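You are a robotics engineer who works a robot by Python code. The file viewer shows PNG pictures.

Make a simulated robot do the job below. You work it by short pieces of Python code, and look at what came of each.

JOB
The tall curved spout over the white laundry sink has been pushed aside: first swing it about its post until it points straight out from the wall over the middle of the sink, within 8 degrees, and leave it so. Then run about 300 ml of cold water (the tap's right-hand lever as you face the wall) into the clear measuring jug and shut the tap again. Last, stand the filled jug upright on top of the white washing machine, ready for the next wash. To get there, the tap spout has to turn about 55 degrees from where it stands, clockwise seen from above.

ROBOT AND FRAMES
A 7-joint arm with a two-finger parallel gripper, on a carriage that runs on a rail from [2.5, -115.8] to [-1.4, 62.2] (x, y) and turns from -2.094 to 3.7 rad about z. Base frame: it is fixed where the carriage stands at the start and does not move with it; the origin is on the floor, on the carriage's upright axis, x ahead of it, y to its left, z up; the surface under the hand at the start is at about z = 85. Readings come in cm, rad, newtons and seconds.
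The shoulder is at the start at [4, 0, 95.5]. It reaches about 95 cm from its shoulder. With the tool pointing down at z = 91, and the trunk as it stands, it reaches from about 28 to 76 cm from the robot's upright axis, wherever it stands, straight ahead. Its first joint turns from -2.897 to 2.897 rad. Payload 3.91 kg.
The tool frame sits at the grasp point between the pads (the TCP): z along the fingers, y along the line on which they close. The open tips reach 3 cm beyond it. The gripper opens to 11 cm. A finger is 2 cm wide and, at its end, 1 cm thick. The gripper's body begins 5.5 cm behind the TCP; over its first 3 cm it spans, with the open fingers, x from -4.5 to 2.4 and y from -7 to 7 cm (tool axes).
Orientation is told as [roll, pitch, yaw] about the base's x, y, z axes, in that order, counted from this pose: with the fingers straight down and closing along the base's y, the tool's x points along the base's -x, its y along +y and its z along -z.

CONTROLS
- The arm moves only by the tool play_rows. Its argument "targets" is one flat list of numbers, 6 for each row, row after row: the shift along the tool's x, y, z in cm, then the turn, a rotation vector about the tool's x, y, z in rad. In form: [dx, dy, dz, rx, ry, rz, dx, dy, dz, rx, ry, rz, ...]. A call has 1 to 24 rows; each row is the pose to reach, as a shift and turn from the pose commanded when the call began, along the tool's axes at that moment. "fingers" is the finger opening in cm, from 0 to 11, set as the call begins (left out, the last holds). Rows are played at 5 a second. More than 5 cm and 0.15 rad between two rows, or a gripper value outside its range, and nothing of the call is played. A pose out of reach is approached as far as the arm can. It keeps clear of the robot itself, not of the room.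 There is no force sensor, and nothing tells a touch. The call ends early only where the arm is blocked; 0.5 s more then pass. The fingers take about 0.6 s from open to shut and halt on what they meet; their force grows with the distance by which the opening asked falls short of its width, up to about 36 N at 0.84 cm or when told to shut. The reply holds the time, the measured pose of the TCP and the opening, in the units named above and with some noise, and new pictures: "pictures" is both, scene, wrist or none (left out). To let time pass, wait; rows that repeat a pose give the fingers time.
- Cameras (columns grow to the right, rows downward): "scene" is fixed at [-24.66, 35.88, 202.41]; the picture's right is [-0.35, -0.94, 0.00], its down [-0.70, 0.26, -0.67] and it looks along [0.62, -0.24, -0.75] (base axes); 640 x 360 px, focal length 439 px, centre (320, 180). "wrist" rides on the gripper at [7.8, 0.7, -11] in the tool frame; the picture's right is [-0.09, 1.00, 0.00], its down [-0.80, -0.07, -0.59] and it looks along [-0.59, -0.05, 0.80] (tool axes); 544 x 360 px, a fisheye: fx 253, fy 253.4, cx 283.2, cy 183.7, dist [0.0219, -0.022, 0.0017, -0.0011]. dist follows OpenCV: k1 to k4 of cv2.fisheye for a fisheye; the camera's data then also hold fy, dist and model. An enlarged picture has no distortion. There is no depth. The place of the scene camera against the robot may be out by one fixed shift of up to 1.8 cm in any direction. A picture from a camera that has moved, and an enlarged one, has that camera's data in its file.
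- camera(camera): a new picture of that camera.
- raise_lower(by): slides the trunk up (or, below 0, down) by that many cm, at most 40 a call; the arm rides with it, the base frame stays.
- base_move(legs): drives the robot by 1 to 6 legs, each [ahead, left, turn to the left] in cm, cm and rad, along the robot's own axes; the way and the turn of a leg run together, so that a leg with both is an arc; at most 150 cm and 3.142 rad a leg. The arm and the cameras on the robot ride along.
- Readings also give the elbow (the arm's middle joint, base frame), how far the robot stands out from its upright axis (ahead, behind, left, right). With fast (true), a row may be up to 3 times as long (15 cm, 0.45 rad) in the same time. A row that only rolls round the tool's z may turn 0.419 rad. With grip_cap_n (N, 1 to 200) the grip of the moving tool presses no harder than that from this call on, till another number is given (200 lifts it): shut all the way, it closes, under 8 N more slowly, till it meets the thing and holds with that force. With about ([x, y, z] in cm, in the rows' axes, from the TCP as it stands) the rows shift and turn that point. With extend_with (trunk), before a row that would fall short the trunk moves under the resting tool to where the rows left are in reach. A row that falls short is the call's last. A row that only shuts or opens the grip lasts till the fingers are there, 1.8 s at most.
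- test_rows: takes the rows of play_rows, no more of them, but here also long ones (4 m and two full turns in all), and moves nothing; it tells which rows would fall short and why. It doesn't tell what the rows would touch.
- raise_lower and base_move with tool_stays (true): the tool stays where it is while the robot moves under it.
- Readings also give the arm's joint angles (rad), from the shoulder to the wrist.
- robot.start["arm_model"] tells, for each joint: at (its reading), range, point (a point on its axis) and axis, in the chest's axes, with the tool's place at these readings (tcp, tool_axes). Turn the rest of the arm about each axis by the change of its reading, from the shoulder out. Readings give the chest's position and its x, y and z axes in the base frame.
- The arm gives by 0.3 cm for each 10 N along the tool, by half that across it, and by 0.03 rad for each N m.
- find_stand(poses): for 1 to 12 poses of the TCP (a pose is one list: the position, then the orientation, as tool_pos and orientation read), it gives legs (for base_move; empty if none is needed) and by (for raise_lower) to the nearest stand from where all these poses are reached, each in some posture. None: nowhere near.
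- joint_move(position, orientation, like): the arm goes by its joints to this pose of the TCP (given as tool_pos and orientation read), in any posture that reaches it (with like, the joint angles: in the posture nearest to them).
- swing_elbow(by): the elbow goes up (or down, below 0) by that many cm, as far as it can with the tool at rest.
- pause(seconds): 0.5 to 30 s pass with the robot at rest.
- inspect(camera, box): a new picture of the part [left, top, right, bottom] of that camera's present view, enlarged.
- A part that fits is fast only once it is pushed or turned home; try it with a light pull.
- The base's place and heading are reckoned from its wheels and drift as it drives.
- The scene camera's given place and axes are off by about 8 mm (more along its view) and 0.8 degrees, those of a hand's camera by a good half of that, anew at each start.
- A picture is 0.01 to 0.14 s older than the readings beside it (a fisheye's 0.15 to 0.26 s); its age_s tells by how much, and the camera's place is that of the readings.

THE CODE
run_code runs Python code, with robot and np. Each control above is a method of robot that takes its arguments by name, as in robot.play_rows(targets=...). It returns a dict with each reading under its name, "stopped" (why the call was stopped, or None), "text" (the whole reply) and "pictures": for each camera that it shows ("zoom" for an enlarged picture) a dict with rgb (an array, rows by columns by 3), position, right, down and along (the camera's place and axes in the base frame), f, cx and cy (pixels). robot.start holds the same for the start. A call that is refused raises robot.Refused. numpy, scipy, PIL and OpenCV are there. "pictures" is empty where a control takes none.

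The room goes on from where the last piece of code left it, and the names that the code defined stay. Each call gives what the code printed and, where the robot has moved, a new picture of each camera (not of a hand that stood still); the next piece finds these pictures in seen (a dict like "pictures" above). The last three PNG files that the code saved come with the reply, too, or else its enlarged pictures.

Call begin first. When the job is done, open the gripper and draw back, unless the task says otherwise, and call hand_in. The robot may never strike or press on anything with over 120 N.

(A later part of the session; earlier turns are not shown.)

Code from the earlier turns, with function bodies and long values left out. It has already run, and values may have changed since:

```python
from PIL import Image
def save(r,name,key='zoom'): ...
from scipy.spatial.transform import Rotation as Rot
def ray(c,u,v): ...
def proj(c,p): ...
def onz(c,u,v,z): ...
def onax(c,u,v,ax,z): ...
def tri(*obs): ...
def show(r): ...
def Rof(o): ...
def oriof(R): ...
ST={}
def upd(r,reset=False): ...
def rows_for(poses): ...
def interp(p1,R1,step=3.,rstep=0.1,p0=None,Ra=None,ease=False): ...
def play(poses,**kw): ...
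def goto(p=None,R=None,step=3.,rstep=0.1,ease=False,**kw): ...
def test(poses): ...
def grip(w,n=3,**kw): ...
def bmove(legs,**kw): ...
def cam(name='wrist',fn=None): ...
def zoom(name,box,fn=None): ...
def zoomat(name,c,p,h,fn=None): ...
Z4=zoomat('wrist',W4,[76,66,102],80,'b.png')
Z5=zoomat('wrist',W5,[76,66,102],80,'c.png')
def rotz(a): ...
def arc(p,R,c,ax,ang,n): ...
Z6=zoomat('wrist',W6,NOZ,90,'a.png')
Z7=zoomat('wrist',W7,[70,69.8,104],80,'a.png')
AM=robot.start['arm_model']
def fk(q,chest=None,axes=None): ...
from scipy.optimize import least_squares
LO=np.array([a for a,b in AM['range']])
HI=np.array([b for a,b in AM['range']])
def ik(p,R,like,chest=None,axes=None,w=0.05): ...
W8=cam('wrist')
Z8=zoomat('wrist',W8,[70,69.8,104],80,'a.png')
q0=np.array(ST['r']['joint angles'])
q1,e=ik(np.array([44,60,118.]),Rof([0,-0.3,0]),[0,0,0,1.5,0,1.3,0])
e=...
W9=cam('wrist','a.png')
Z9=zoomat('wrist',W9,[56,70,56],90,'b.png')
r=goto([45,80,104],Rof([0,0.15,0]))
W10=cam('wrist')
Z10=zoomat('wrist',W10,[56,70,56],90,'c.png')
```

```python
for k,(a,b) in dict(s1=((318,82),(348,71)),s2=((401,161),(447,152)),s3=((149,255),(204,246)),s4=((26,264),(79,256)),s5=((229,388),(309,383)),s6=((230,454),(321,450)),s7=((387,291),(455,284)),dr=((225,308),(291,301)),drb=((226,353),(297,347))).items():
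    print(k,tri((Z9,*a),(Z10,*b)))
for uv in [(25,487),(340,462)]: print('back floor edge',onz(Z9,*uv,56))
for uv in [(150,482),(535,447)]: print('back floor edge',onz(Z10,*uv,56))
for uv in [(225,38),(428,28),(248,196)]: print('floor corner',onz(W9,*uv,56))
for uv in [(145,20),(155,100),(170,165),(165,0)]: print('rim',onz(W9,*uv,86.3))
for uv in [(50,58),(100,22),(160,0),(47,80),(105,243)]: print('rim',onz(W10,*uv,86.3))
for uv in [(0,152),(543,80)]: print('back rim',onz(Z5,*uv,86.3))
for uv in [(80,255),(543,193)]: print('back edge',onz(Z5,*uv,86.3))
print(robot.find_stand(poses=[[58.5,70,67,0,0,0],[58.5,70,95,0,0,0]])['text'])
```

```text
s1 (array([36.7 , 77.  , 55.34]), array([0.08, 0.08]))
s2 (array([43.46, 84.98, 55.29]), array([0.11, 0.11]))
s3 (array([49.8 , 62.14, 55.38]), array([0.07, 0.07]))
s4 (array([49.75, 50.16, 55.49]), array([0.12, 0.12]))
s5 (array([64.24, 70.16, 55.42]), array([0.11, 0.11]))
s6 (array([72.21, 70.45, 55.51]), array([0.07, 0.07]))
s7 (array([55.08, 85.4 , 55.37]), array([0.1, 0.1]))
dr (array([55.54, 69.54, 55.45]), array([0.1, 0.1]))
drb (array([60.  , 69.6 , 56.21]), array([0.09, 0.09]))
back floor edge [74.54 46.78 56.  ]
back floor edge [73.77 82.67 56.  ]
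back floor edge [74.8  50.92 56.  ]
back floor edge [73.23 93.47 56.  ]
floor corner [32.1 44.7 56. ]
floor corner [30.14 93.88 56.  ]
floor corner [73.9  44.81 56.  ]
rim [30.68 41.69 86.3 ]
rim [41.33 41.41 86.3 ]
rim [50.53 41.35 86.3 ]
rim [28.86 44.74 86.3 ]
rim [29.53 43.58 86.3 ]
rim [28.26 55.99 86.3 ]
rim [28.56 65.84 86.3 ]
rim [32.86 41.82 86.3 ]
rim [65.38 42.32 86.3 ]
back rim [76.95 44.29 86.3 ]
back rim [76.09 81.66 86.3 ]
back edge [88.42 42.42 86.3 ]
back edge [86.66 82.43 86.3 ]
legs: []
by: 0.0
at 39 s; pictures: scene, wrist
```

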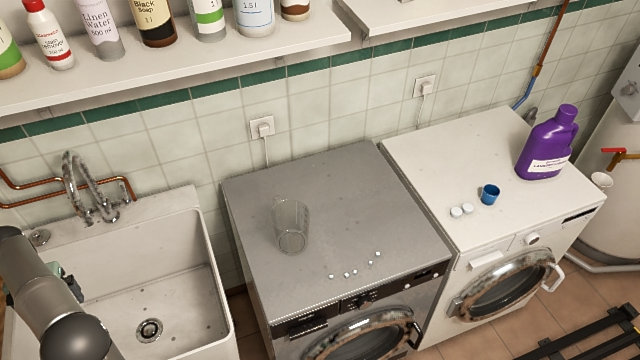

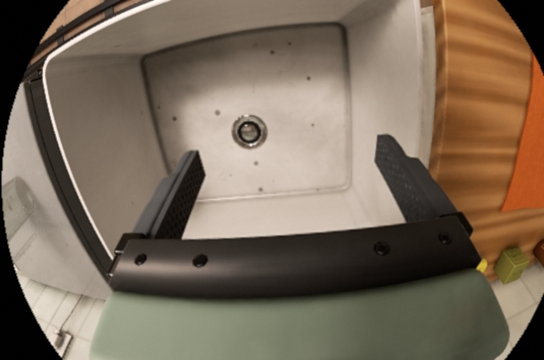

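```python
r=goto([45,59,116],Rof([0,0.15,0]))
r=bmove([[0,-41,0]]);show(r)
JV=[]
for i,(p,o) in enumerate([([46,5,112],[0,0.1,0]),([46,29,112],[0,0.1,0]),([52,17,112],[0,0.3,0])]):
    r=goto(p,Rof(o));robot.pause(seconds=0.5)
    w=cam('wrist');z=zoomat('wrist',w,[53,17.5,93],75,'abc'[i]+'.png');JV.append(z)
show(r)
```

```text
{'stopped': None, 't': 43.5, 'tool_pos': [45.84, 17.9, 116.41], 'orientation': [-0.003, 0.147, 0.002], 'opening': 10.94, 'joint angles': [-0.009, 0.145, 0.0, 1.415, -0.005, 1.728, 0.0], 'elbow': [12.71, 18.24, 132.34], 'robot x, y, heading': [-0.21, 17.85, -0.006], 'chest position': [-0.42, 17.84, 95.48], 'trunk travel left (down, up)': [-39.9, 19.1]}
{'stopped': None, 't': 49.2, 'tool_pos': [51.96, 17.14, 112.15], 'orientation': [-0.003, 0.297, 0.0], 'opening': 10.94, 'joint angles': [0.023, 0.4, 0.017, 1.201, -0.012, 1.84, -0.014], 'elbow': [21.51, 17.57, 128.96], 'robot x, y, heading': [-0.21, 17.86, -0.006], 'chest position': [-0.41, 17.97, 95.32], 'trunk travel left (down, up)': [-39.9, 19.1]}
at 50 s; pictures: scene, wrist, a.png, b.png, c.png
```

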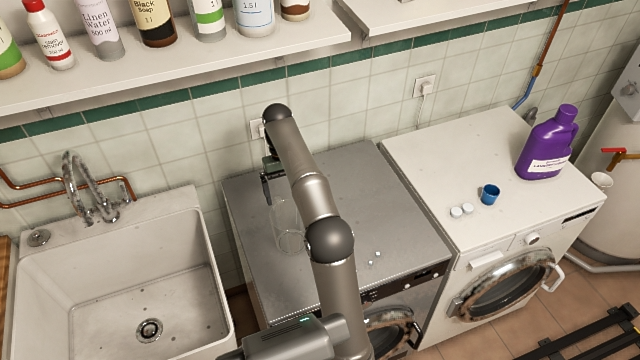

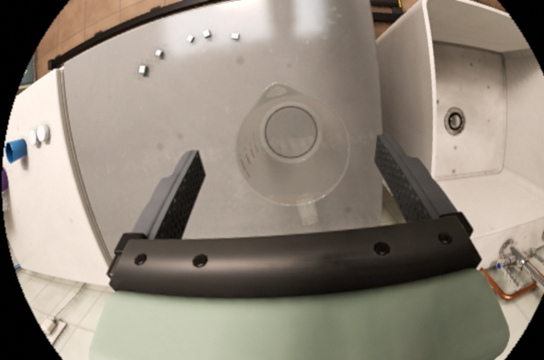

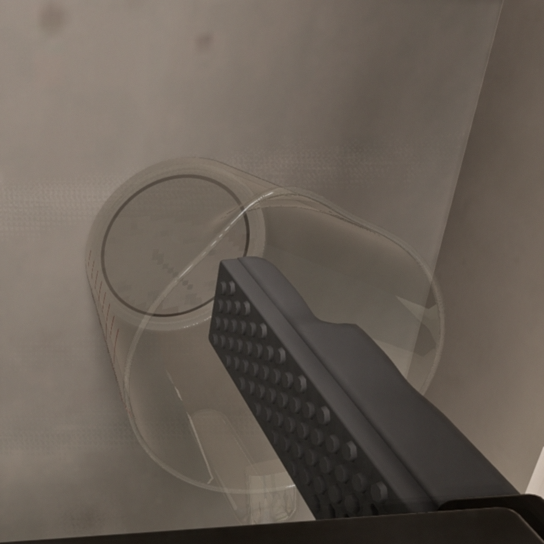

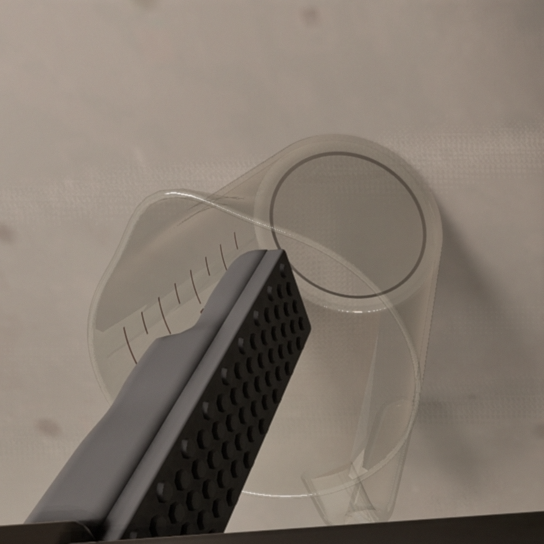

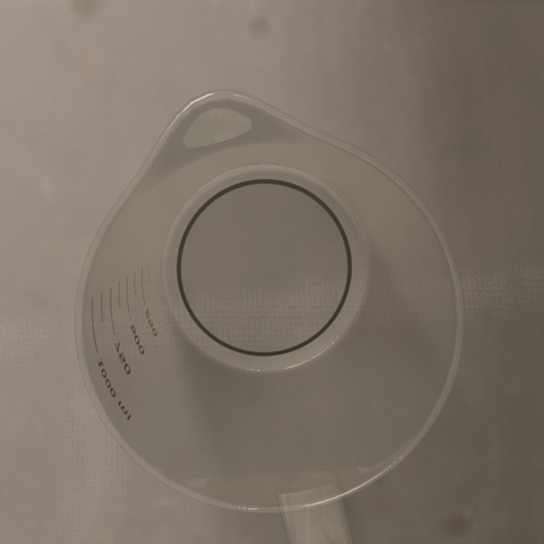

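```python
def fitcirc(obs,x0):
    def f(x):
        out=[]
        for c,pts in obs:
            for u,v in pts:
                p=onz(c,u,v,x[2]);out.append(np.hypot(p[0]-x[0],p[1]-x[1])-x[3])
        return out
    s=least_squares(f,x0);return s.x,np.abs(s.fun).max()
A,B,C=JV
print('rim',fitcirc([(A,[(125,395),(150,456),(200,485),(250,492),(444,320),(432,272),(433,375)]),(B,[(88,335),(100,385),(420,385),(400,315),(400,445),(280,497)]),(C,[(76,320),(100,415),(175,488),(260,512),(400,462),(463,320),(440,230)])],[52,17,99,5.5]))
print('ring',fitcirc([(A,[(102,258),(190,175),(248,235),(160,316),(125,203)]),(B,[(271,215),(335,153),(426,237),(360,297)]),(C,[(179,268),(265,181),(350,268),(264,354)])],[52,17,85,4]))
print('base outer',fitcirc([(A,[(86,260),(185,158),(265,235),(160,331)]),(B,[(256,215),(335,135),(441,237),(360,312)]),(C,[(163,268),(265,165),(264,371)])],[52,17,85,4]))
print('spot',tri((A,204,41),(B,310,14),(C,259,26)))
print('spout tip',tri((A,275,188),(B,168,190),(C,217,90)))
print('handle',tri((A,268,490),(B,335,484),(C,311,503)))
mB=[(124,327),(141,312),(159,297),(175,283),(191,270),(206,257),(221,245),(235,233)]
mC=[(92,297),(102,292),(111,286),(119,281),(127,276),(135,271),(142,266),(149,262)]
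for i,(b,c) in enumerate(zip(mB,mC)): print(1000-125*i,tri((B,*b),(C,*c)))
```

```text
rim (array([53.1 , 17.44, 99.99,  5.97]), np.float64(0.14591426147875897))
ring (array([53.16, 17.38, 85.37,  4.08]), np.float64(0.07569022794528735))
base outer (array([53.22, 17.4 , 85.36,  4.94]), np.float64(0.16717236741395336))
spot (array([42.66, 17.92, 85.41]), array([0.01, 0.08, 0.07]))
spout tip (array([46.09, 16.39, 99.66]), array([0.07, 0.06, 0.11]))
handle (array([59.61, 18.48, 98.8 ]), array([0.19, 0.05, 0.14]))
1000 (array([51.91, 11.69, 97.81]), array([0.02, 0.02]))
875 (array([51.93, 11.77, 96.55]), array([0.05, 0.05]))
750 (array([51.96, 11.85, 95.14]), array([0.04, 0.04]))
625 (array([51.99, 11.91, 93.72]), array([0.05, 0.05]))
500 (array([52.02, 11.99, 92.29]), array([0.04, 0.04]))
375 (array([52.03, 12.1 , 90.83]), array([0.04, 0.04]))
250 (array([52.05, 12.2 , 89.29]), array([0.02, 0.02]))
125 (array([52.09, 12.28, 87.67]), array([0.03, 0.03]))
at 50 s; pictures: none, as the robot has not moved
```

```python
JC=np.array([53.13,17.42,85.4]);ez=np.array([0,0,1.])
def pinch(jc,phi,h=12.6):
    n=np.array([np.cos(phi),np.sin(phi),0]);t=np.radians(4)
    z=-np.cos(t)*ez-np.sin(t)*n;y=-np.cos(t)*n+np.sin(t)*ez
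    rad=4.94+(5.95-4.94)*h/14.6-0.11
    return np.array(jc)+n*rad+ez*h,np.c_[np.cross(y,z),y,z]
PH=np.radians(-81.5)
gp,gR=pinch(JC,PH);print(gp,oriof(gR))
r=goto(gp-8*gR[:,2],gR,fingers=4);show(r)
robot.pause(seconds=0.5)
w=cam('wrist');z=zoomat('wrist',w,gp,90,'a.png')
from PIL import ImageDraw
def overlay(c,fn,circs=(),pts=()):
    im=Image.fromarray(c['rgb']);d=ImageDraw.Draw(im)
    for (x,y,zz,rr,col) in circs:
        for a in np.linspace(0,2*np.pi,48,endpoint=False):
            u,v=proj(c,[x+rr*np.cos(a),y+rr*np.sin(a),zz]);d.ellipse([u-.7,v-.7,u+.7,v+.7],fill=col)
    for p in pts:
        u,v=proj(c,p);d.ellipse([u-2,v-2,u+2,v+2],outline='red')
    im.save(fn)
overlay(z,'a.png',[(53.1,17.44,100,5.97,'red'),(53.16,17.38,85.4,4.08,'lime')])
```

```text
[53.97 11.78 98.  ] [ 0.07 -0.    0.15]
{'stopped': None, 't': 50.9, 'tool_pos': [53.91, 11.2, 106.01], 'orientation': [0.063, -0.001, 0.147], 'opening': 9.39, 'joint angles': [0.162, 0.311, 0.016, 1.477, 0.059, 1.374, -0.314], 'elbow': [18.54, 15.34, 130.36], 'robot x, y, heading': [-0.21, 17.86, -0.006], 'chest position': [-0.39, 17.96, 95.32], 'trunk travel left (down, up)': [-39.9, 19.1]}
at 52 s; pictures: scene, wrist, a.png
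```

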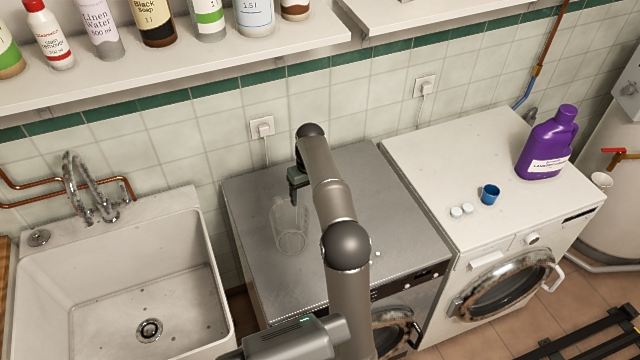

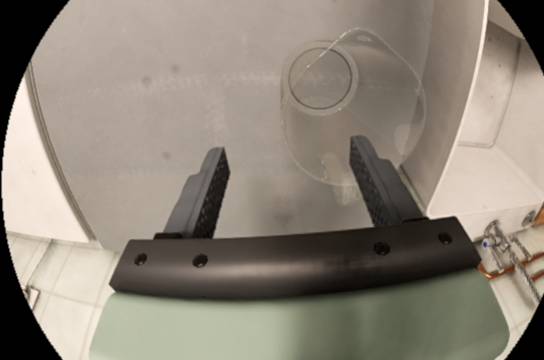

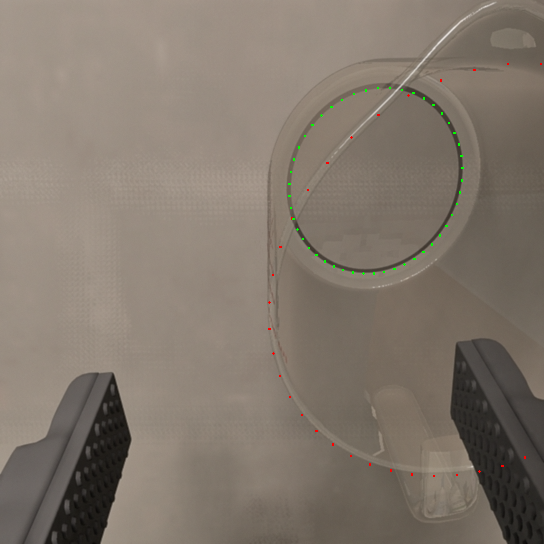

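```python
r=grip(3.5,n=4,grip_cap_n=200);show(r)
r=goto(gp,gR,step=1.5);show(r)
robot.pause(seconds=0.5)
w=cam('wrist');z=zoomat('wrist',w,gp+[0,1,-3],90,'a.png')
overlay(z,'a.png',[(53.1,17.44,100,5.97,'red'),(53.16,17.38,85.4,4.08,'lime')])
```

```text
{'stopped': None, 't': 55.0, 'tool_pos': [53.96, 11.2, 105.99], 'orientation': [0.064, -0.001, 0.147], 'opening': 3.46, 'joint angles': [0.162, 0.312, 0.016, 1.475, 0.059, 1.374, -0.312], 'elbow': [18.54, 15.34, 130.36], 'robot x, y, heading': [-0.21, 17.86, -0.006], 'chest position': [-0.38, 17.96, 95.32], 'trunk travel left (down, up)': [-39.9, 19.1]}
{'stopped': None, 't': 56.5, 'tool_pos': [53.73, 11.85, 97.73], 'orientation': [0.064, -0.001, 0.147], 'opening': 3.46, 'joint angles': [0.155, 0.353, 0.019, 1.648, 0.063, 1.161, -0.318], 'elbow': [19.84, 15.27, 129.58], 'robot x, y, heading': [-0.21, 17.86, -0.006], 'chest position': [-0.39, 17.96, 95.32], 'trunk travel left (down, up)': [-39.9, 19.1]}
at 57 s; pictures: scene, wrist, a.png
```

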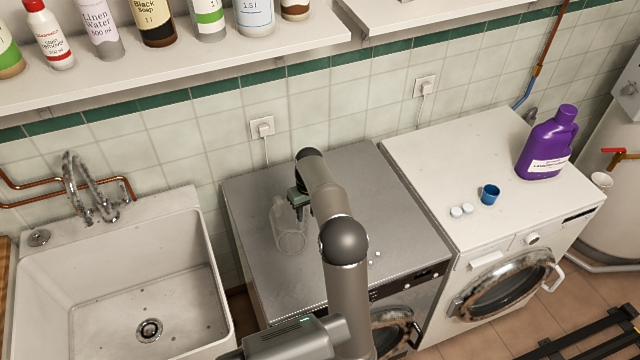

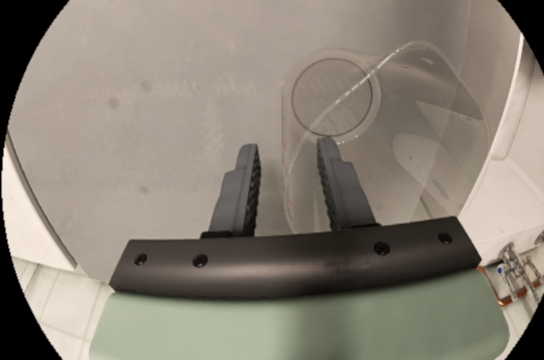

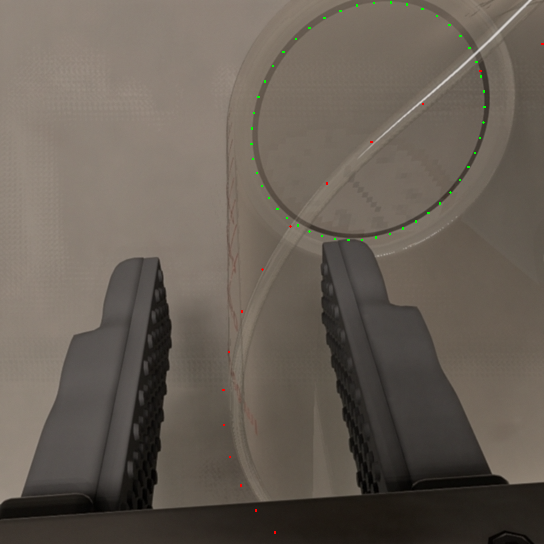

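```python
r=grip(1.0,n=3);r=grip(0,n=5);show(r)
upd(r,True)
GP,GR=ST['p'].copy(),ST['R'].copy()
wg=cam('wrist');zg=zoom('wrist',[250,20,500,270],'a.png')
r=goto(ST['cp']+[0,0,4],step=1);show(r)
zl=zoom('wrist',[250,20,500,270],'b.png')
```

```text
{'stopped': None, 't': 59.4, 'tool_pos': [53.76, 11.83, 97.73], 'orientation': [0.064, -0.001, 0.146], 'opening': 0.45, 'joint angles': [0.157, 0.353, 0.019, 1.646, 0.063, 1.161, -0.318], 'elbow': [19.84, 15.27, 129.58], 'robot x, y, heading': [-0.21, 17.86, -0.006], 'chest position': [-0.38, 17.96, 95.32], 'trunk travel left (down, up)': [-39.9, 19.1]}
{'stopped': None, 't': 60.6, 'tool_pos': [53.98, 11.83, 101.77], 'orientation': [0.062, -0.002, 0.148], 'opening': 0.46, 'joint angles': [0.154, 0.326, 0.019, 1.569, 0.058, 1.265, -0.309], 'elbow': [19.06, 15.26, 130.32], 'robot x, y, heading': [-0.21, 17.86, -0.006], 'chest position': [-0.37, 17.96, 95.32], 'trunk travel left (down, up)': [-39.9, 19.1]}
at 61 s; pictures: scene, wrist, a.png, b.png
```

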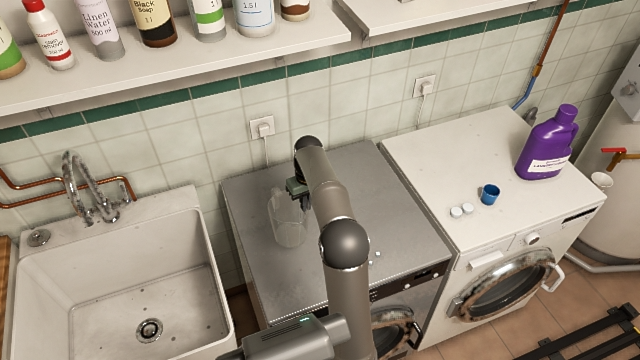

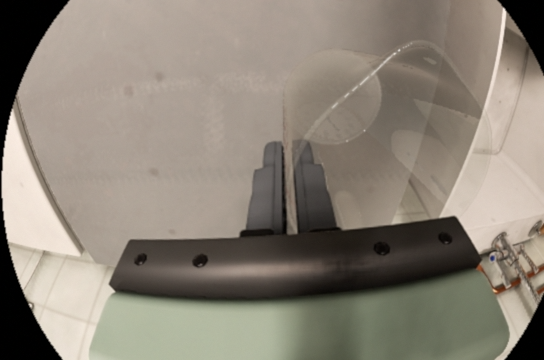

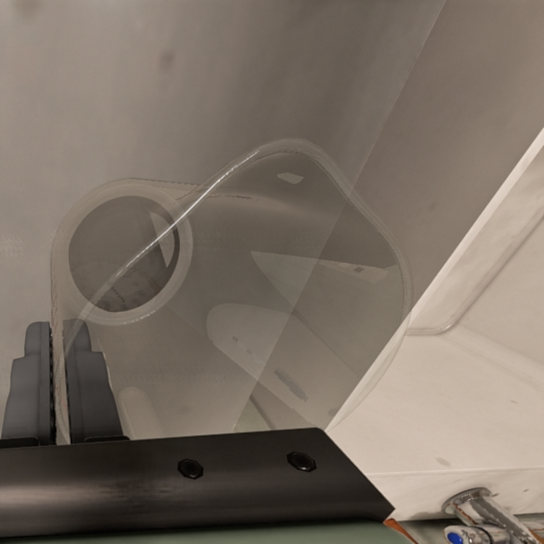

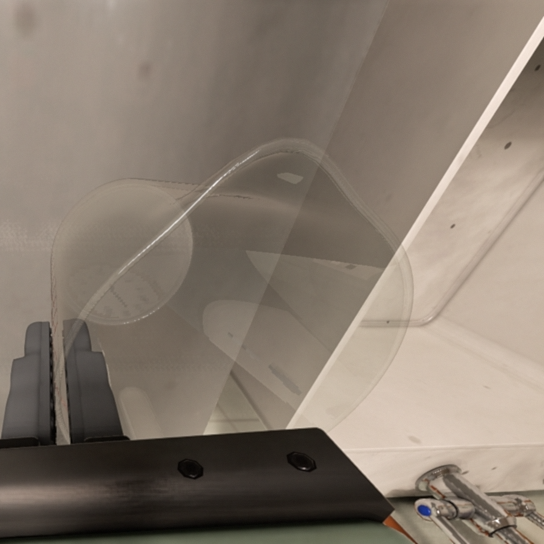

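```python
jc=onz(zg,123,253,85.4);print(jc)
jc=np.array([jc[0],jc[1],85.4])
JT=GR.T@(jc-GP); JUP=GR.T@ez; print(JT,JUP)
def jugpose(c,dyaw):
    R=rotz(dyaw)@GR; return np.array(c,float)-R@JT,R
r=goto(ST['cp']+[0,0,7],step=2)
r=goto(*jugpose([49,22,97],0),step=2);show(r)
r=bmove([[0,36,0]]);show(r)
r=goto(*jugpose([50,68,95],-1.2),step=2.5,rstep=0.12);show(r)
robot.pause(seconds=0.5)
SP=[[36.7,77,55.35],[43.46,84.98,55.3],[49.8,62.14,55.4],[49.75,50.16,55.5],[64.24,70.16,55.4],[72.21,70.45,55.5],[55.08,85.4,55.4],[55.54,69.54,55.45]]
w=cam('wrist');z=zoomat('wrist',w,[55,70,55],90);overlay(z,'a.png',pts=SP)
```

```text
[52.44 17.56 85.4 ]
[ 0.48  5.06 12.68] [-0.    0.06 -1.  ]
{'stopped': None, 't': 62.9, 'tool_pos': [50.49, 16.29, 109.55], 'orientation': [0.07, 0.002, 0.147], 'opening': 0.46, 'joint angles': [0.098, 0.194, 0.045, 1.536, 0.061, 1.428, -0.215], 'elbow': [14.73, 16.8, 131.96], 'robot x, y, heading': [-0.21, 17.86, -0.006], 'chest position': [-0.36, 17.95, 95.32], 'trunk travel left (down, up)': [-39.9, 19.1]}
{'stopped': None, 't': 65.3, 'tool_pos': [49.69, 52.9, 109.64], 'orientation': [0.07, 0.002, 0.147], 'opening': 0.46, 'joint angles': [0.098, 0.194, 0.045, 1.534, 0.061, 1.429, -0.216], 'elbow': [13.89, 53.53, 131.95], 'robot x, y, heading': [-1.53, 54.38, -0.001], 'chest position': [-1.18, 54.52, 95.34], 'trunk travel left (down, up)': [-39.9, 19.1]}
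{'stopped': None, 't': 68.0, 'tool_pos': [44.96, 64.76, 107.14], 'orientation': [0.066, 0.008, -1.055], 'opening': 0.46, 'joint angles': [-0.147, 0.068, 0.086, 1.759, 0.021, 1.253, 1.276], 'elbow': [8.73, 55.85, 133.31], 'robot x, y, heading': [-1.29, 54.78, -0.005], 'chest position': [-1.24, 54.58, 95.41], 'trunk travel left (down, up)': [-39.9, 19.1]}
at 68 s; pictures: scene, wrist, a.png
```

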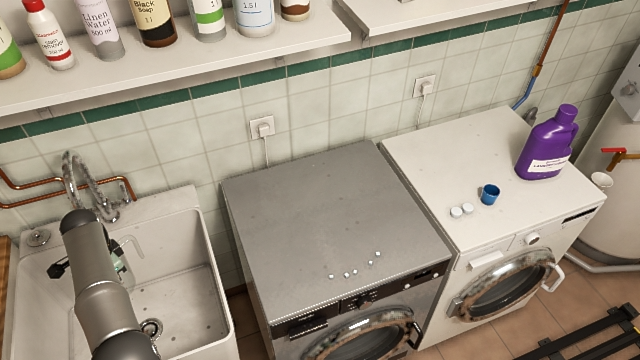

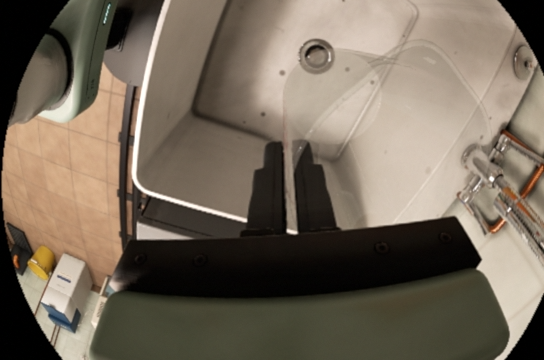

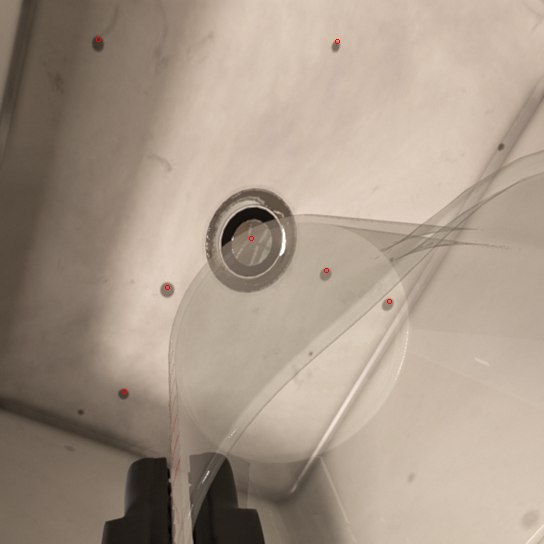

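```python
print(fitcirc([(zg,[(68,262),(133,195),(179,245),(113,311)])],[53,17,85.4,4]), [onz(zg,u,v,85.4) for u,v in [(68,262),(133,195),(179,245),(113,311)]])
path=interp(*jugpose([52,69,66],-1.2),step=3)
path+=interp(*jugpose([65,70.2,58],-1.2),step=2,p0=path[-1][0],Ra=path[-1][1])
test(path)
r=play(path);show(r)
robot.pause(seconds=0.5)
w=cam('wrist');z=zoomat('wrist',w,[62,70,55],90);overlay(z,'a.png',pts=SP,circs=[(65,70.2,58,4.94,'lime')])
```

```text
(array([ 46.09,  10.57, 108.87,   0.  ]), np.float64(2.226355738808469e-08)) [array([53.21, 13.75, 85.4 ]), array([48.86, 17.53, 85.4 ]), array([51.75, 21.42, 85.4 ]), array([56.83, 17.6 , 85.4 ])]
every row is in reach
{'stopped': None, 't': 72.5, 'tool_pos': [60.29, 66.97, 70.28], 'orientation': [0.066, 0.0, -1.054], 'opening': 0.46, 'joint angles': [-0.182, 0.89, 0.042, 1.574, -0.019, 0.614, 1.271], 'elbow': [34.41, 60.49, 116.51], 'robot x, y, heading': [-1.29, 54.78, -0.005], 'chest position': [-1.26, 54.58, 95.42], 'trunk travel left (down, up)': [-39.9, 19.1]}
at 73 s; pictures: scene, wrist, a.png
```

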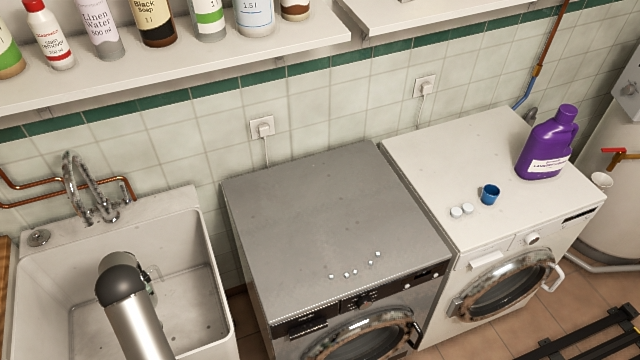

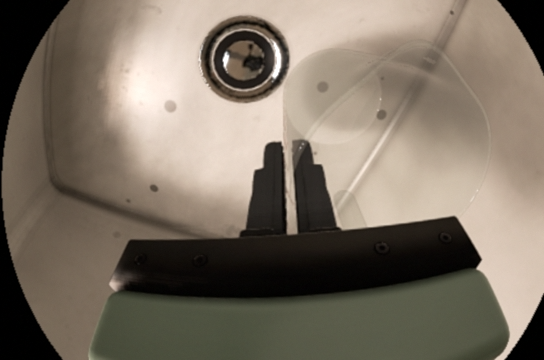

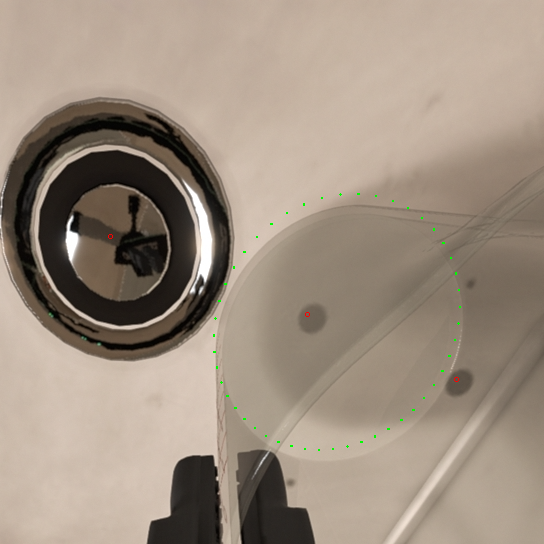

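```python
print(tri((z,312,318),(Z9,229,388),(Z10,309,383)))
r=goto(ST['cp']+[0,0,-2.0],step=0.7);show(r)
z1=zoom('wrist',[250,20,420,190],'a.png')
r=goto(ST['cp']+[0,0,-0.55],step=0.3);robot.pause(seconds=0.5);show(r)
z2=zoom('wrist',[250,20,420,190],'b.png')
```

```text
(array([64.39, 70.14, 55.29]), array([0.16, 0.2 , 0.03]))
{'stopped': None, 't': 73.9, 'tool_pos': [60.14, 66.93, 68.4], 'orientation': [0.066, 0.0, -1.054], 'opening': 0.46, 'joint angles': [-0.169, 0.925, 0.059, 1.573, -0.045, 0.583, 1.288], 'elbow': [35.12, 60.02, 115.27], 'robot x, y, heading': [-1.29, 54.78, -0.005], 'chest position': [-1.24, 54.58, 95.37], 'trunk travel left (down, up)': [-39.9, 19.1]}
{'stopped': None, 't': 74.5, 'tool_pos': [60.11, 67.14, 67.68], 'orientation': [0.066, 0.0, -1.054], 'opening': 0.46, 'joint angles': [-0.173, 0.935, 0.058, 1.566, -0.045, 0.578, 1.292], 'elbow': [35.2, 60.03, 115.17], 'robot x, y, heading': [-1.29, 54.78, -0.005], 'chest position': [-1.25, 54.58, 95.37], 'trunk travel left (down, up)': [-39.9, 19.1]}
at 75 s; pictures: scene, wrist, a.png, b.png
```

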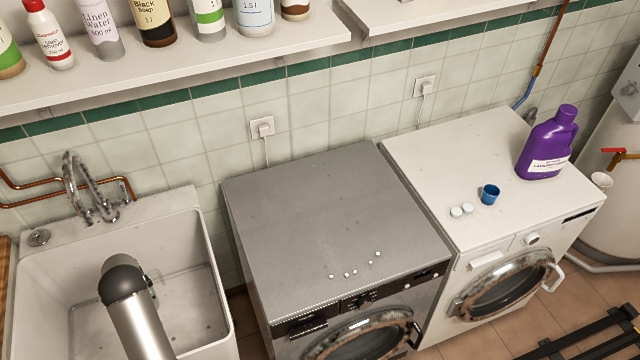

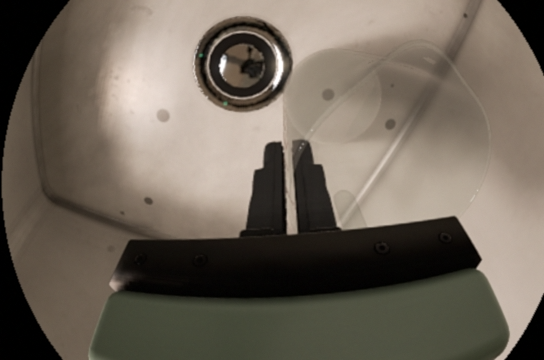

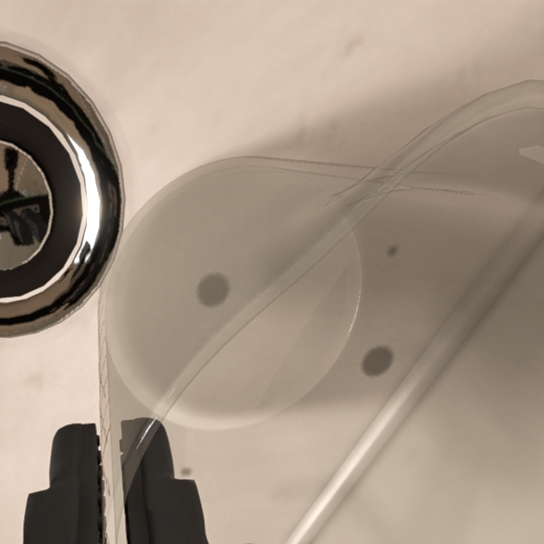

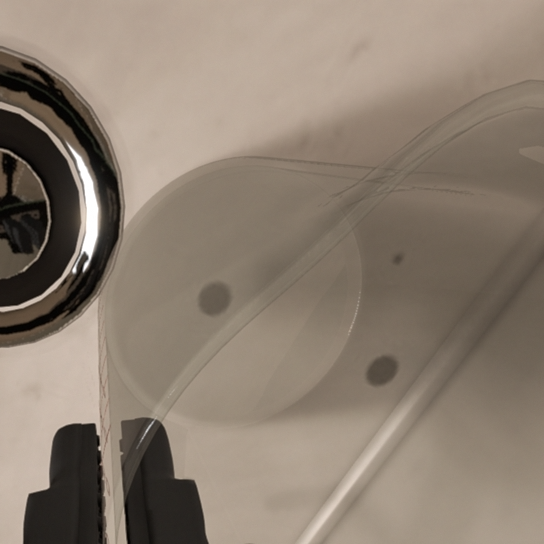

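```python
r=goto(ST['cp']+[0.2,0,0.3],step=0.3)
r=goto(ST['cp']+[0.3,0,0],step=0.3)
r=goto(ST['cp']+[0,0,-0.4],step=0.2);robot.pause(seconds=0.5);show(r)
z1=zoom('wrist',[250,20,420,190],'a.png')
r=goto(ST['cp']+[0,0,-0.2],step=0.2);robot.pause(seconds=0.5);show(r)
z2=zoom('wrist',[250,20,420,190],'b.png')
```

```text
{'stopped': None, 't': 77.2, 'tool_pos': [60.52, 66.92, 67.73], 'orientation': [0.071, -0.001, -1.052], 'opening': 0.46, 'joint angles': [-0.168, 0.942, 0.058, 1.552, -0.044, 0.579, 1.285], 'elbow': [35.1, 60.22, 114.46], 'robot x, y, heading': [-1.28, 54.78, -0.005], 'chest position': [-1.27, 54.58, 95.38], 'trunk travel left (down, up)': [-39.9, 19.1]}
{'stopped': None, 't': 78.4, 'tool_pos': [60.54, 66.94, 67.73], 'orientation': [0.07, 0.001, -1.056], 'opening': 0.46, 'joint angles': [-0.169, 0.944, 0.056, 1.548, -0.044, 0.583, 1.286], 'elbow': [35.14, 60.24, 114.45], 'robot x, y, heading': [-1.29, 54.78, -0.005], 'chest position': [-1.29, 54.57, 95.38], 'trunk travel left (down, up)': [-39.9, 19.1]}
at 79 s; pictures: scene, wrist, a.png, b.png
```

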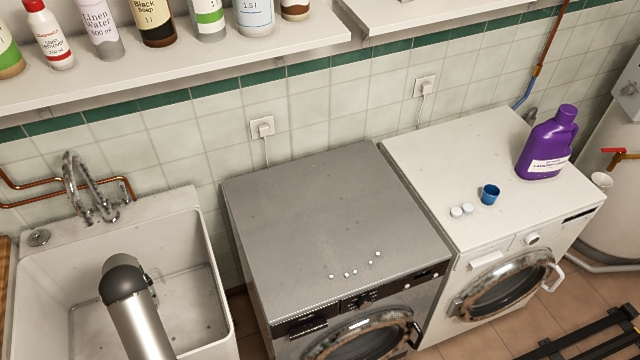

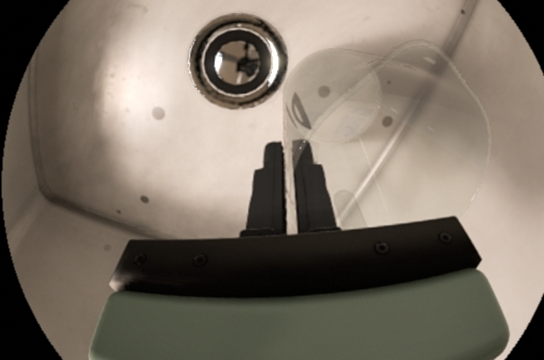

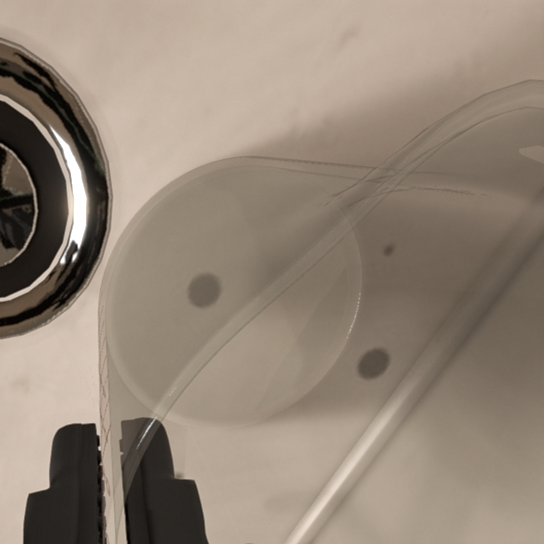

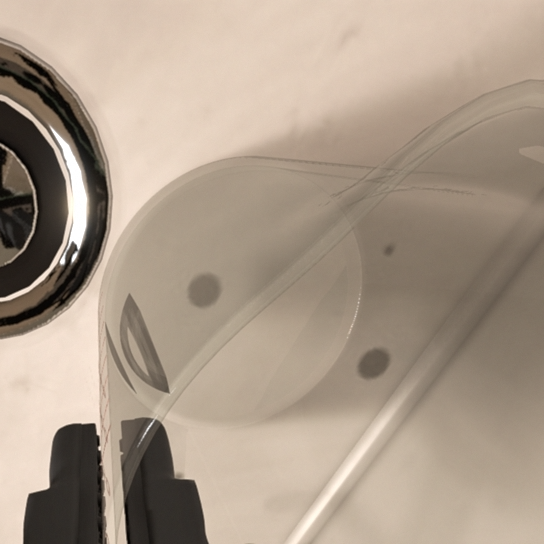

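```python
SINKP,SINKR=ST['p'].copy(),ST['R'].copy()
r=grip(1.2,n=2);r=grip(3.5,n=3);show(r)
zs=zoom('wrist',[250,20,420,190],'a.png')
r=goto(ST['cp']-8*ST['cR'][:,2],step=2)
r=goto([48,62,85],step=3)
r=goto([48,66,88],Rof([0,0,0]),step=3);show(r)
robot.pause(seconds=0.5)
w=cam('wrist');zE1=zoomat('wrist',w,[65.5,70,62],70);overlay(zE1,'b.png',circs=[(65.6,70,55.4,4.94,'lime'),(65.6,70,70,5.97,'red')])
```

```text
{'stopped': None, 't': 80.7, 'tool_pos': [60.64, 66.97, 67.5], 'orientation': [0.07, 0.001, -1.056], 'opening': 3.46, 'joint angles': [-0.171, 0.949, 0.056, 1.548, -0.044, 0.579, 1.286], 'elbow': [35.3, 60.25, 114.46], 'robot x, y, heading': [-1.29, 54.78, -0.005], 'chest position': [-1.26, 54.58, 95.37], 'trunk travel left (down, up)': [-39.9, 19.1]}
{'stopped': None, 't': 86.2, 'tool_pos': [47.96, 66.15, 87.96], 'orientation': [0.003, -0.004, -0.001], 'opening': 3.46, 'joint angles': [0.016, 0.382, 0.326, 1.932, -0.159, 0.848, 0.389], 'elbow': [20.6, 55.46, 129.66], 'robot x, y, heading': [-1.28, 54.78, -0.005], 'chest position': [-1.23, 54.69, 95.43], 'trunk travel left (down, up)': [-39.9, 19.1]}
at 87 s; pictures: scene, wrist, a.png, b.png
```

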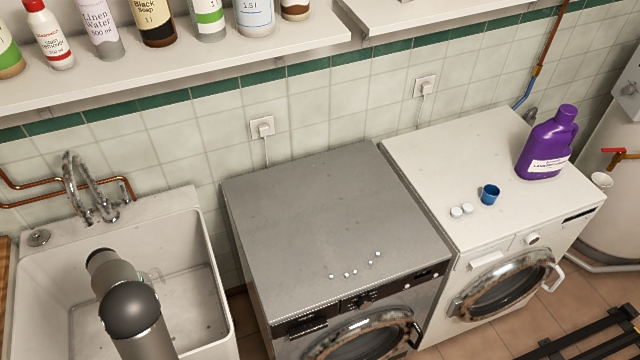

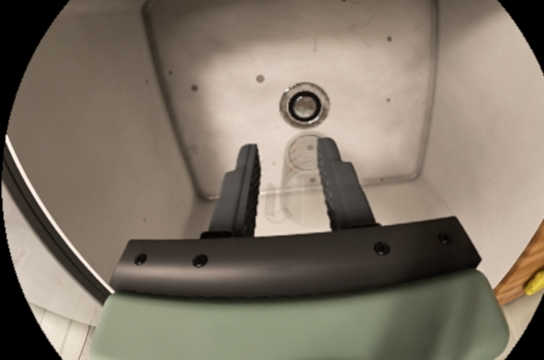

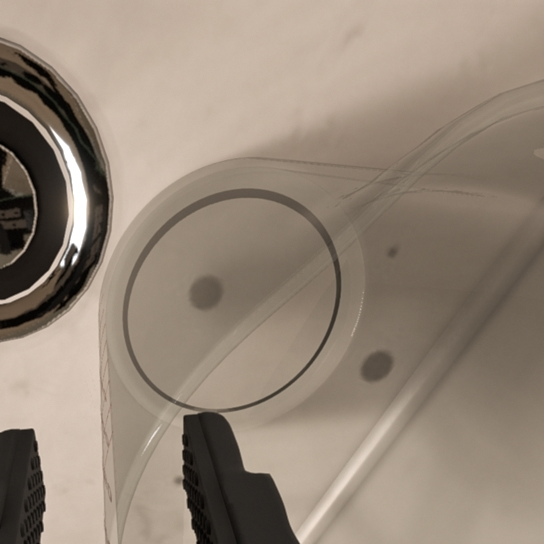

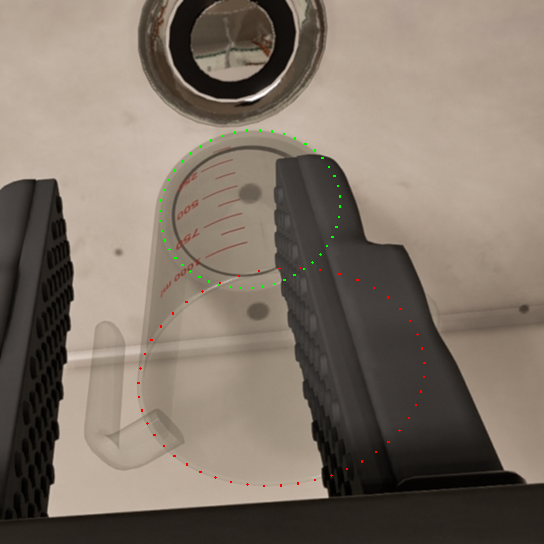

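```python
print('pipe',tri((Z4,140,370),(Z5,312,356)),tri((Z4,126,250),(Z7,135,50)))
r=goto([48,58,112],Rof([0,-0.4,0]),step=3)
r=bmove([[0,-22,0]]);show(r)
LEV=np.array([83.05,62.8,98.0]);HUB=np.array([82.95,63.6,91.0]);AX=np.array([-np.sin(0.0227),np.cos(0.0227),0])
RL=Rof([0,-0.85,0.75]);preL=LEV-9*RL[:,2]
test([([62,45,112],Rof([0,-0.8,0.5])),(preL,RL),(LEV,RL)]+arc(LEV,RL,HUB,AX,-0.7,5))
q=ST['r']['joint angles']
for p,R in [([62,45,112],Rof([0,-0.8,0.5])),(preL,RL),(LEV,RL)]+arc(LEV,RL,HUB,AX,-0.7,3):
    q,e=ik(np.array(p,float),R,q);pts=fk(q)[2];print(q,round(e,2),pts[3],pts[5])
```

```text
pipe (array([88.43, 62.48, 97.38]), array([0.11, 0.11])) (array([88.43, 62.2 , 85.6 ]), array([0.1, 0.1]))
{'stopped': None, 't': 90.7, 'tool_pos': [48.51, 35.92, 111.5], 'orientation': [0.002, -0.401, 0.001], 'opening': 3.46, 'joint angles': [0.169, -0.066, 0.251, 1.827, -0.014, 0.977, 0.082], 'elbow': [4.41, 32.93, 133.46], 'robot x, y, heading': [-0.63, 32.4, -0.004], 'chest position': [-0.78, 32.46, 95.49], 'trunk travel left (down, up)': [-40.0, 19.0]}
every row is in reach
[ 0.28  0.2   0.48  1.66  0.31  0.56 -0.55] 0.0 [ 14.04  31.03 132.09] [ 49.09  37.95 126.28]
[-0.05  0.8   0.41  0.97  0.16  0.65 -0.62] 0.0 [ 32.91  35.2  119.35] [ 66.83  47.69 117.47]
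[-0.19  1.09  0.35  0.57  0.11  0.75 -0.57] 0.0 [ 37.69  40.23 109.97] [ 71.78  52.3  111.53]
[-0.08  0.93  0.48  1.02  0.08  0.28 -0.72] 0.0 [ 35.48  36.59 115.5 ] [ 67.34  52.2  108.33]
[ 0.03  0.91  0.63  1.26 -0.05 -0.1  -0.79] 0.0 [ 35.17  33.57 116.38] [ 63.77  52.12 104.2 ]
[ 0.08  0.94  0.68  1.41 -0.2  -0.44 -0.82] 0.0 [ 35.74  32.1  115.51] [61.24 52.06 99.34]
at 91 s; pictures: scene, wrist
```

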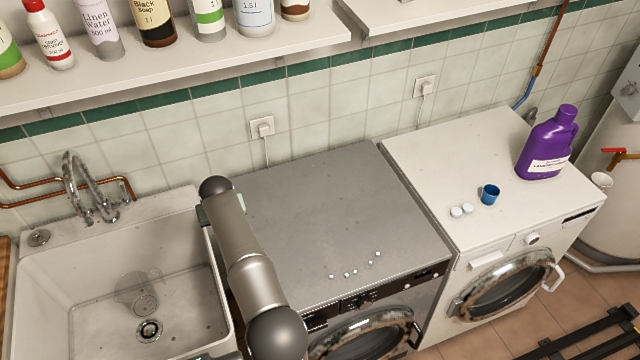

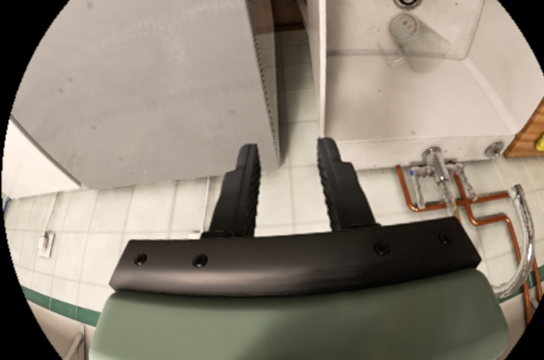

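```python
r=goto([62,45,112],Rof([0,-0.8,0.5]),fingers=3.2)
r=goto(preL,RL);show(r)
robot.pause(seconds=0.5)
w=cam('wrist');ZL1=zoomat('wrist',w,[83,63,95],60)
overlay(ZL1,'a.png',pts=[[83.14,62.62,99.68],HUB,LEV,[82.84,70.12,94.05],[82.32,74.11,86.25],[81.5,78.1,86.25]])
SB=[120,270,180,330]
E0=zoom('scene',[90,262,197,322],'b.png')
```

```text
{'stopped': None, 't': 95.2, 'tool_pos': [78.24, 58.35, 103.96], 'orientation': [0.002, -0.85, 0.75], 'opening': 3.17, 'joint angles': [-0.077, 0.803, 0.358, 0.955, 0.216, 0.668, -0.646], 'elbow': [32.72, 35.58, 119.29], 'robot x, y, heading': [-0.69, 32.2, -0.004], 'chest position': [-0.68, 32.23, 95.43], 'trunk travel left (down, up)': [-40.0, 19.0]}
at 96 s; pictures: scene, wrist, a.png, b.png
```

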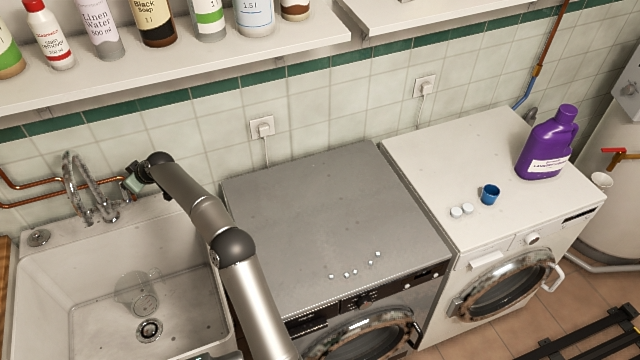

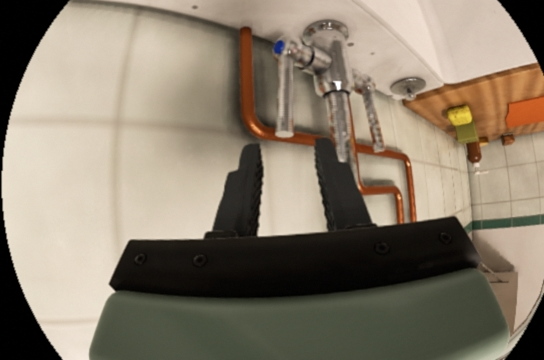

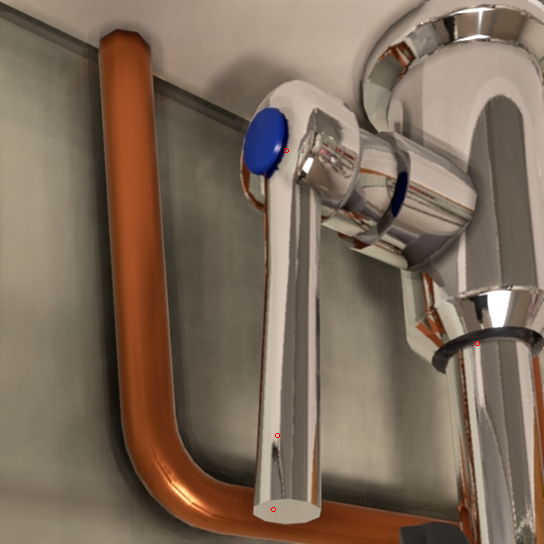

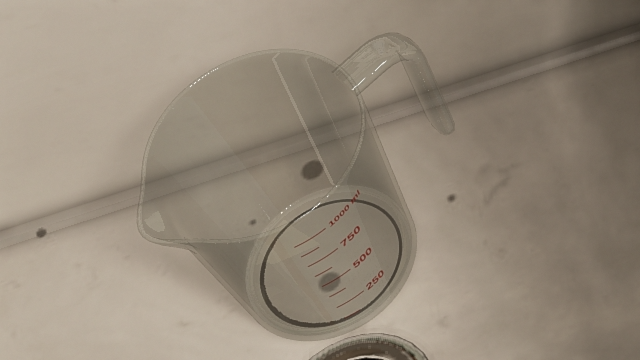

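```python
r=goto([73.5,60.5,104],Rof([0,-0.85,0.35]));show(r)
robot.pause(seconds=0.5)
w=cam('wrist');ZL2=zoomat('wrist',w,[83,63,95],60)
overlay(ZL2,'a.png',pts=[[83.14,62.62,99.68],HUB,LEV,[82.84,70.12,94.05],[82.32,74.11,86.25],[81.5,78.1,86.25]])
```

```text
{'stopped': None, 't': 97.5, 'tool_pos': [73.61, 60.7, 103.92], 'orientation': [-0.005, -0.853, 0.351], 'opening': 3.17, 'joint angles': [-0.463, 0.614, -0.108, 1.257, 0.056, 0.422, 0.009], 'elbow': [25.66, 43.04, 124.36], 'robot x, y, heading': [-0.69, 32.2, -0.004], 'chest position': [-0.67, 32.23, 95.43], 'trunk travel left (down, up)': [-40.0, 19.0]}
at 98 s; pictures: scene, wrist, a.png
```

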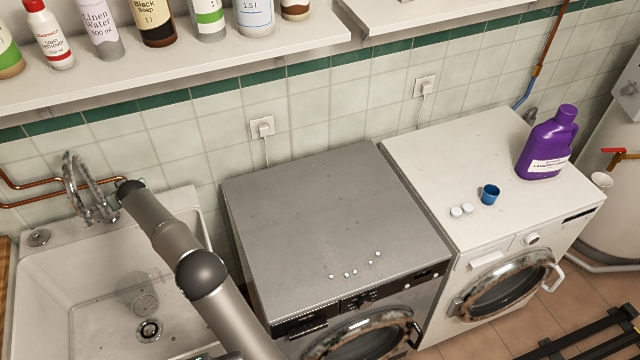

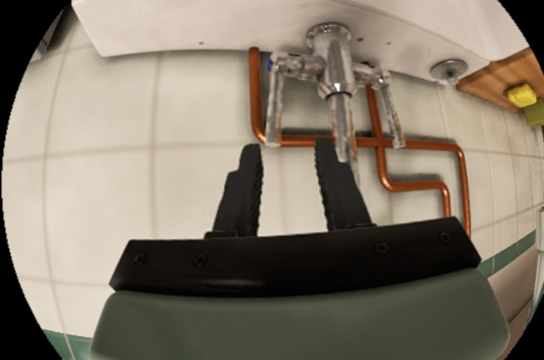

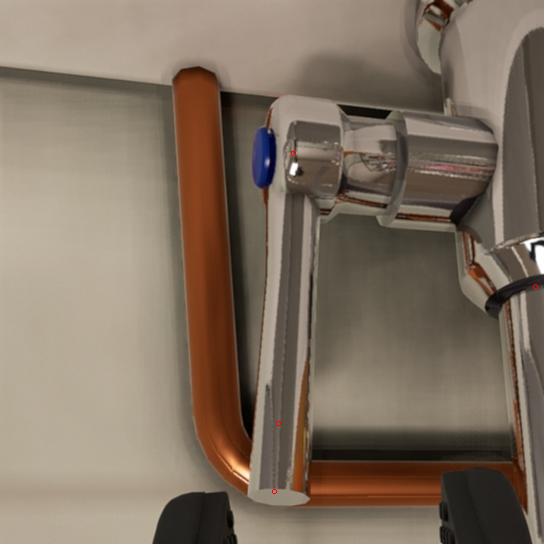

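```python
tip,e=tri((ZL1,287,512),(ZL2,279,497));print(tip,e)
cap,e=tri((ZL1,265,143),(ZL2,262,157));print(cap,e)
print(tri((ZL1,295,200),(ZL2,293,200)))
```

```text
[82.65 62.58 99.9 ] [0.03 0.03]
[82.66 62.68 91.38] [0.01 0.01]
(array([82.56, 63.38, 92.5 ]), array([0.01, 0.01]))
at 98 s; pictures: none, as the robot has not moved
```

```python
LEV=np.array([82.68,62.83,98.0]);HUB=np.array([82.68,63.6,91.35])
r=goto(LEV-8*RL[:,2],RL)
r=goto(LEV-1.0*RL[:,2],RL,step=1.5);robot.pause(seconds=0.5);show(r);print(ST['cp'])
z=zoom('wrist',[210,70,370,230],'a.png')
```

```text
{'stopped': None, 't': 100.7, 'tool_pos': [82.13, 62.27, 98.65], 'orientation': [-0.003, -0.843, 0.753], 'opening': 3.17, 'joint angles': [-0.182, 1.03, 0.321, 0.66, 0.157, 0.719, -0.593], 'elbow': [37.04, 39.67, 112.25], 'robot x, y, heading': [-0.69, 32.19, -0.004], 'chest position': [-0.69, 32.22, 95.43], 'trunk travel left (down, up)': [-40.0, 19.0]}
[82.13 62.32 98.66]
at 101 s; pictures: scene, wrist, a.png
```

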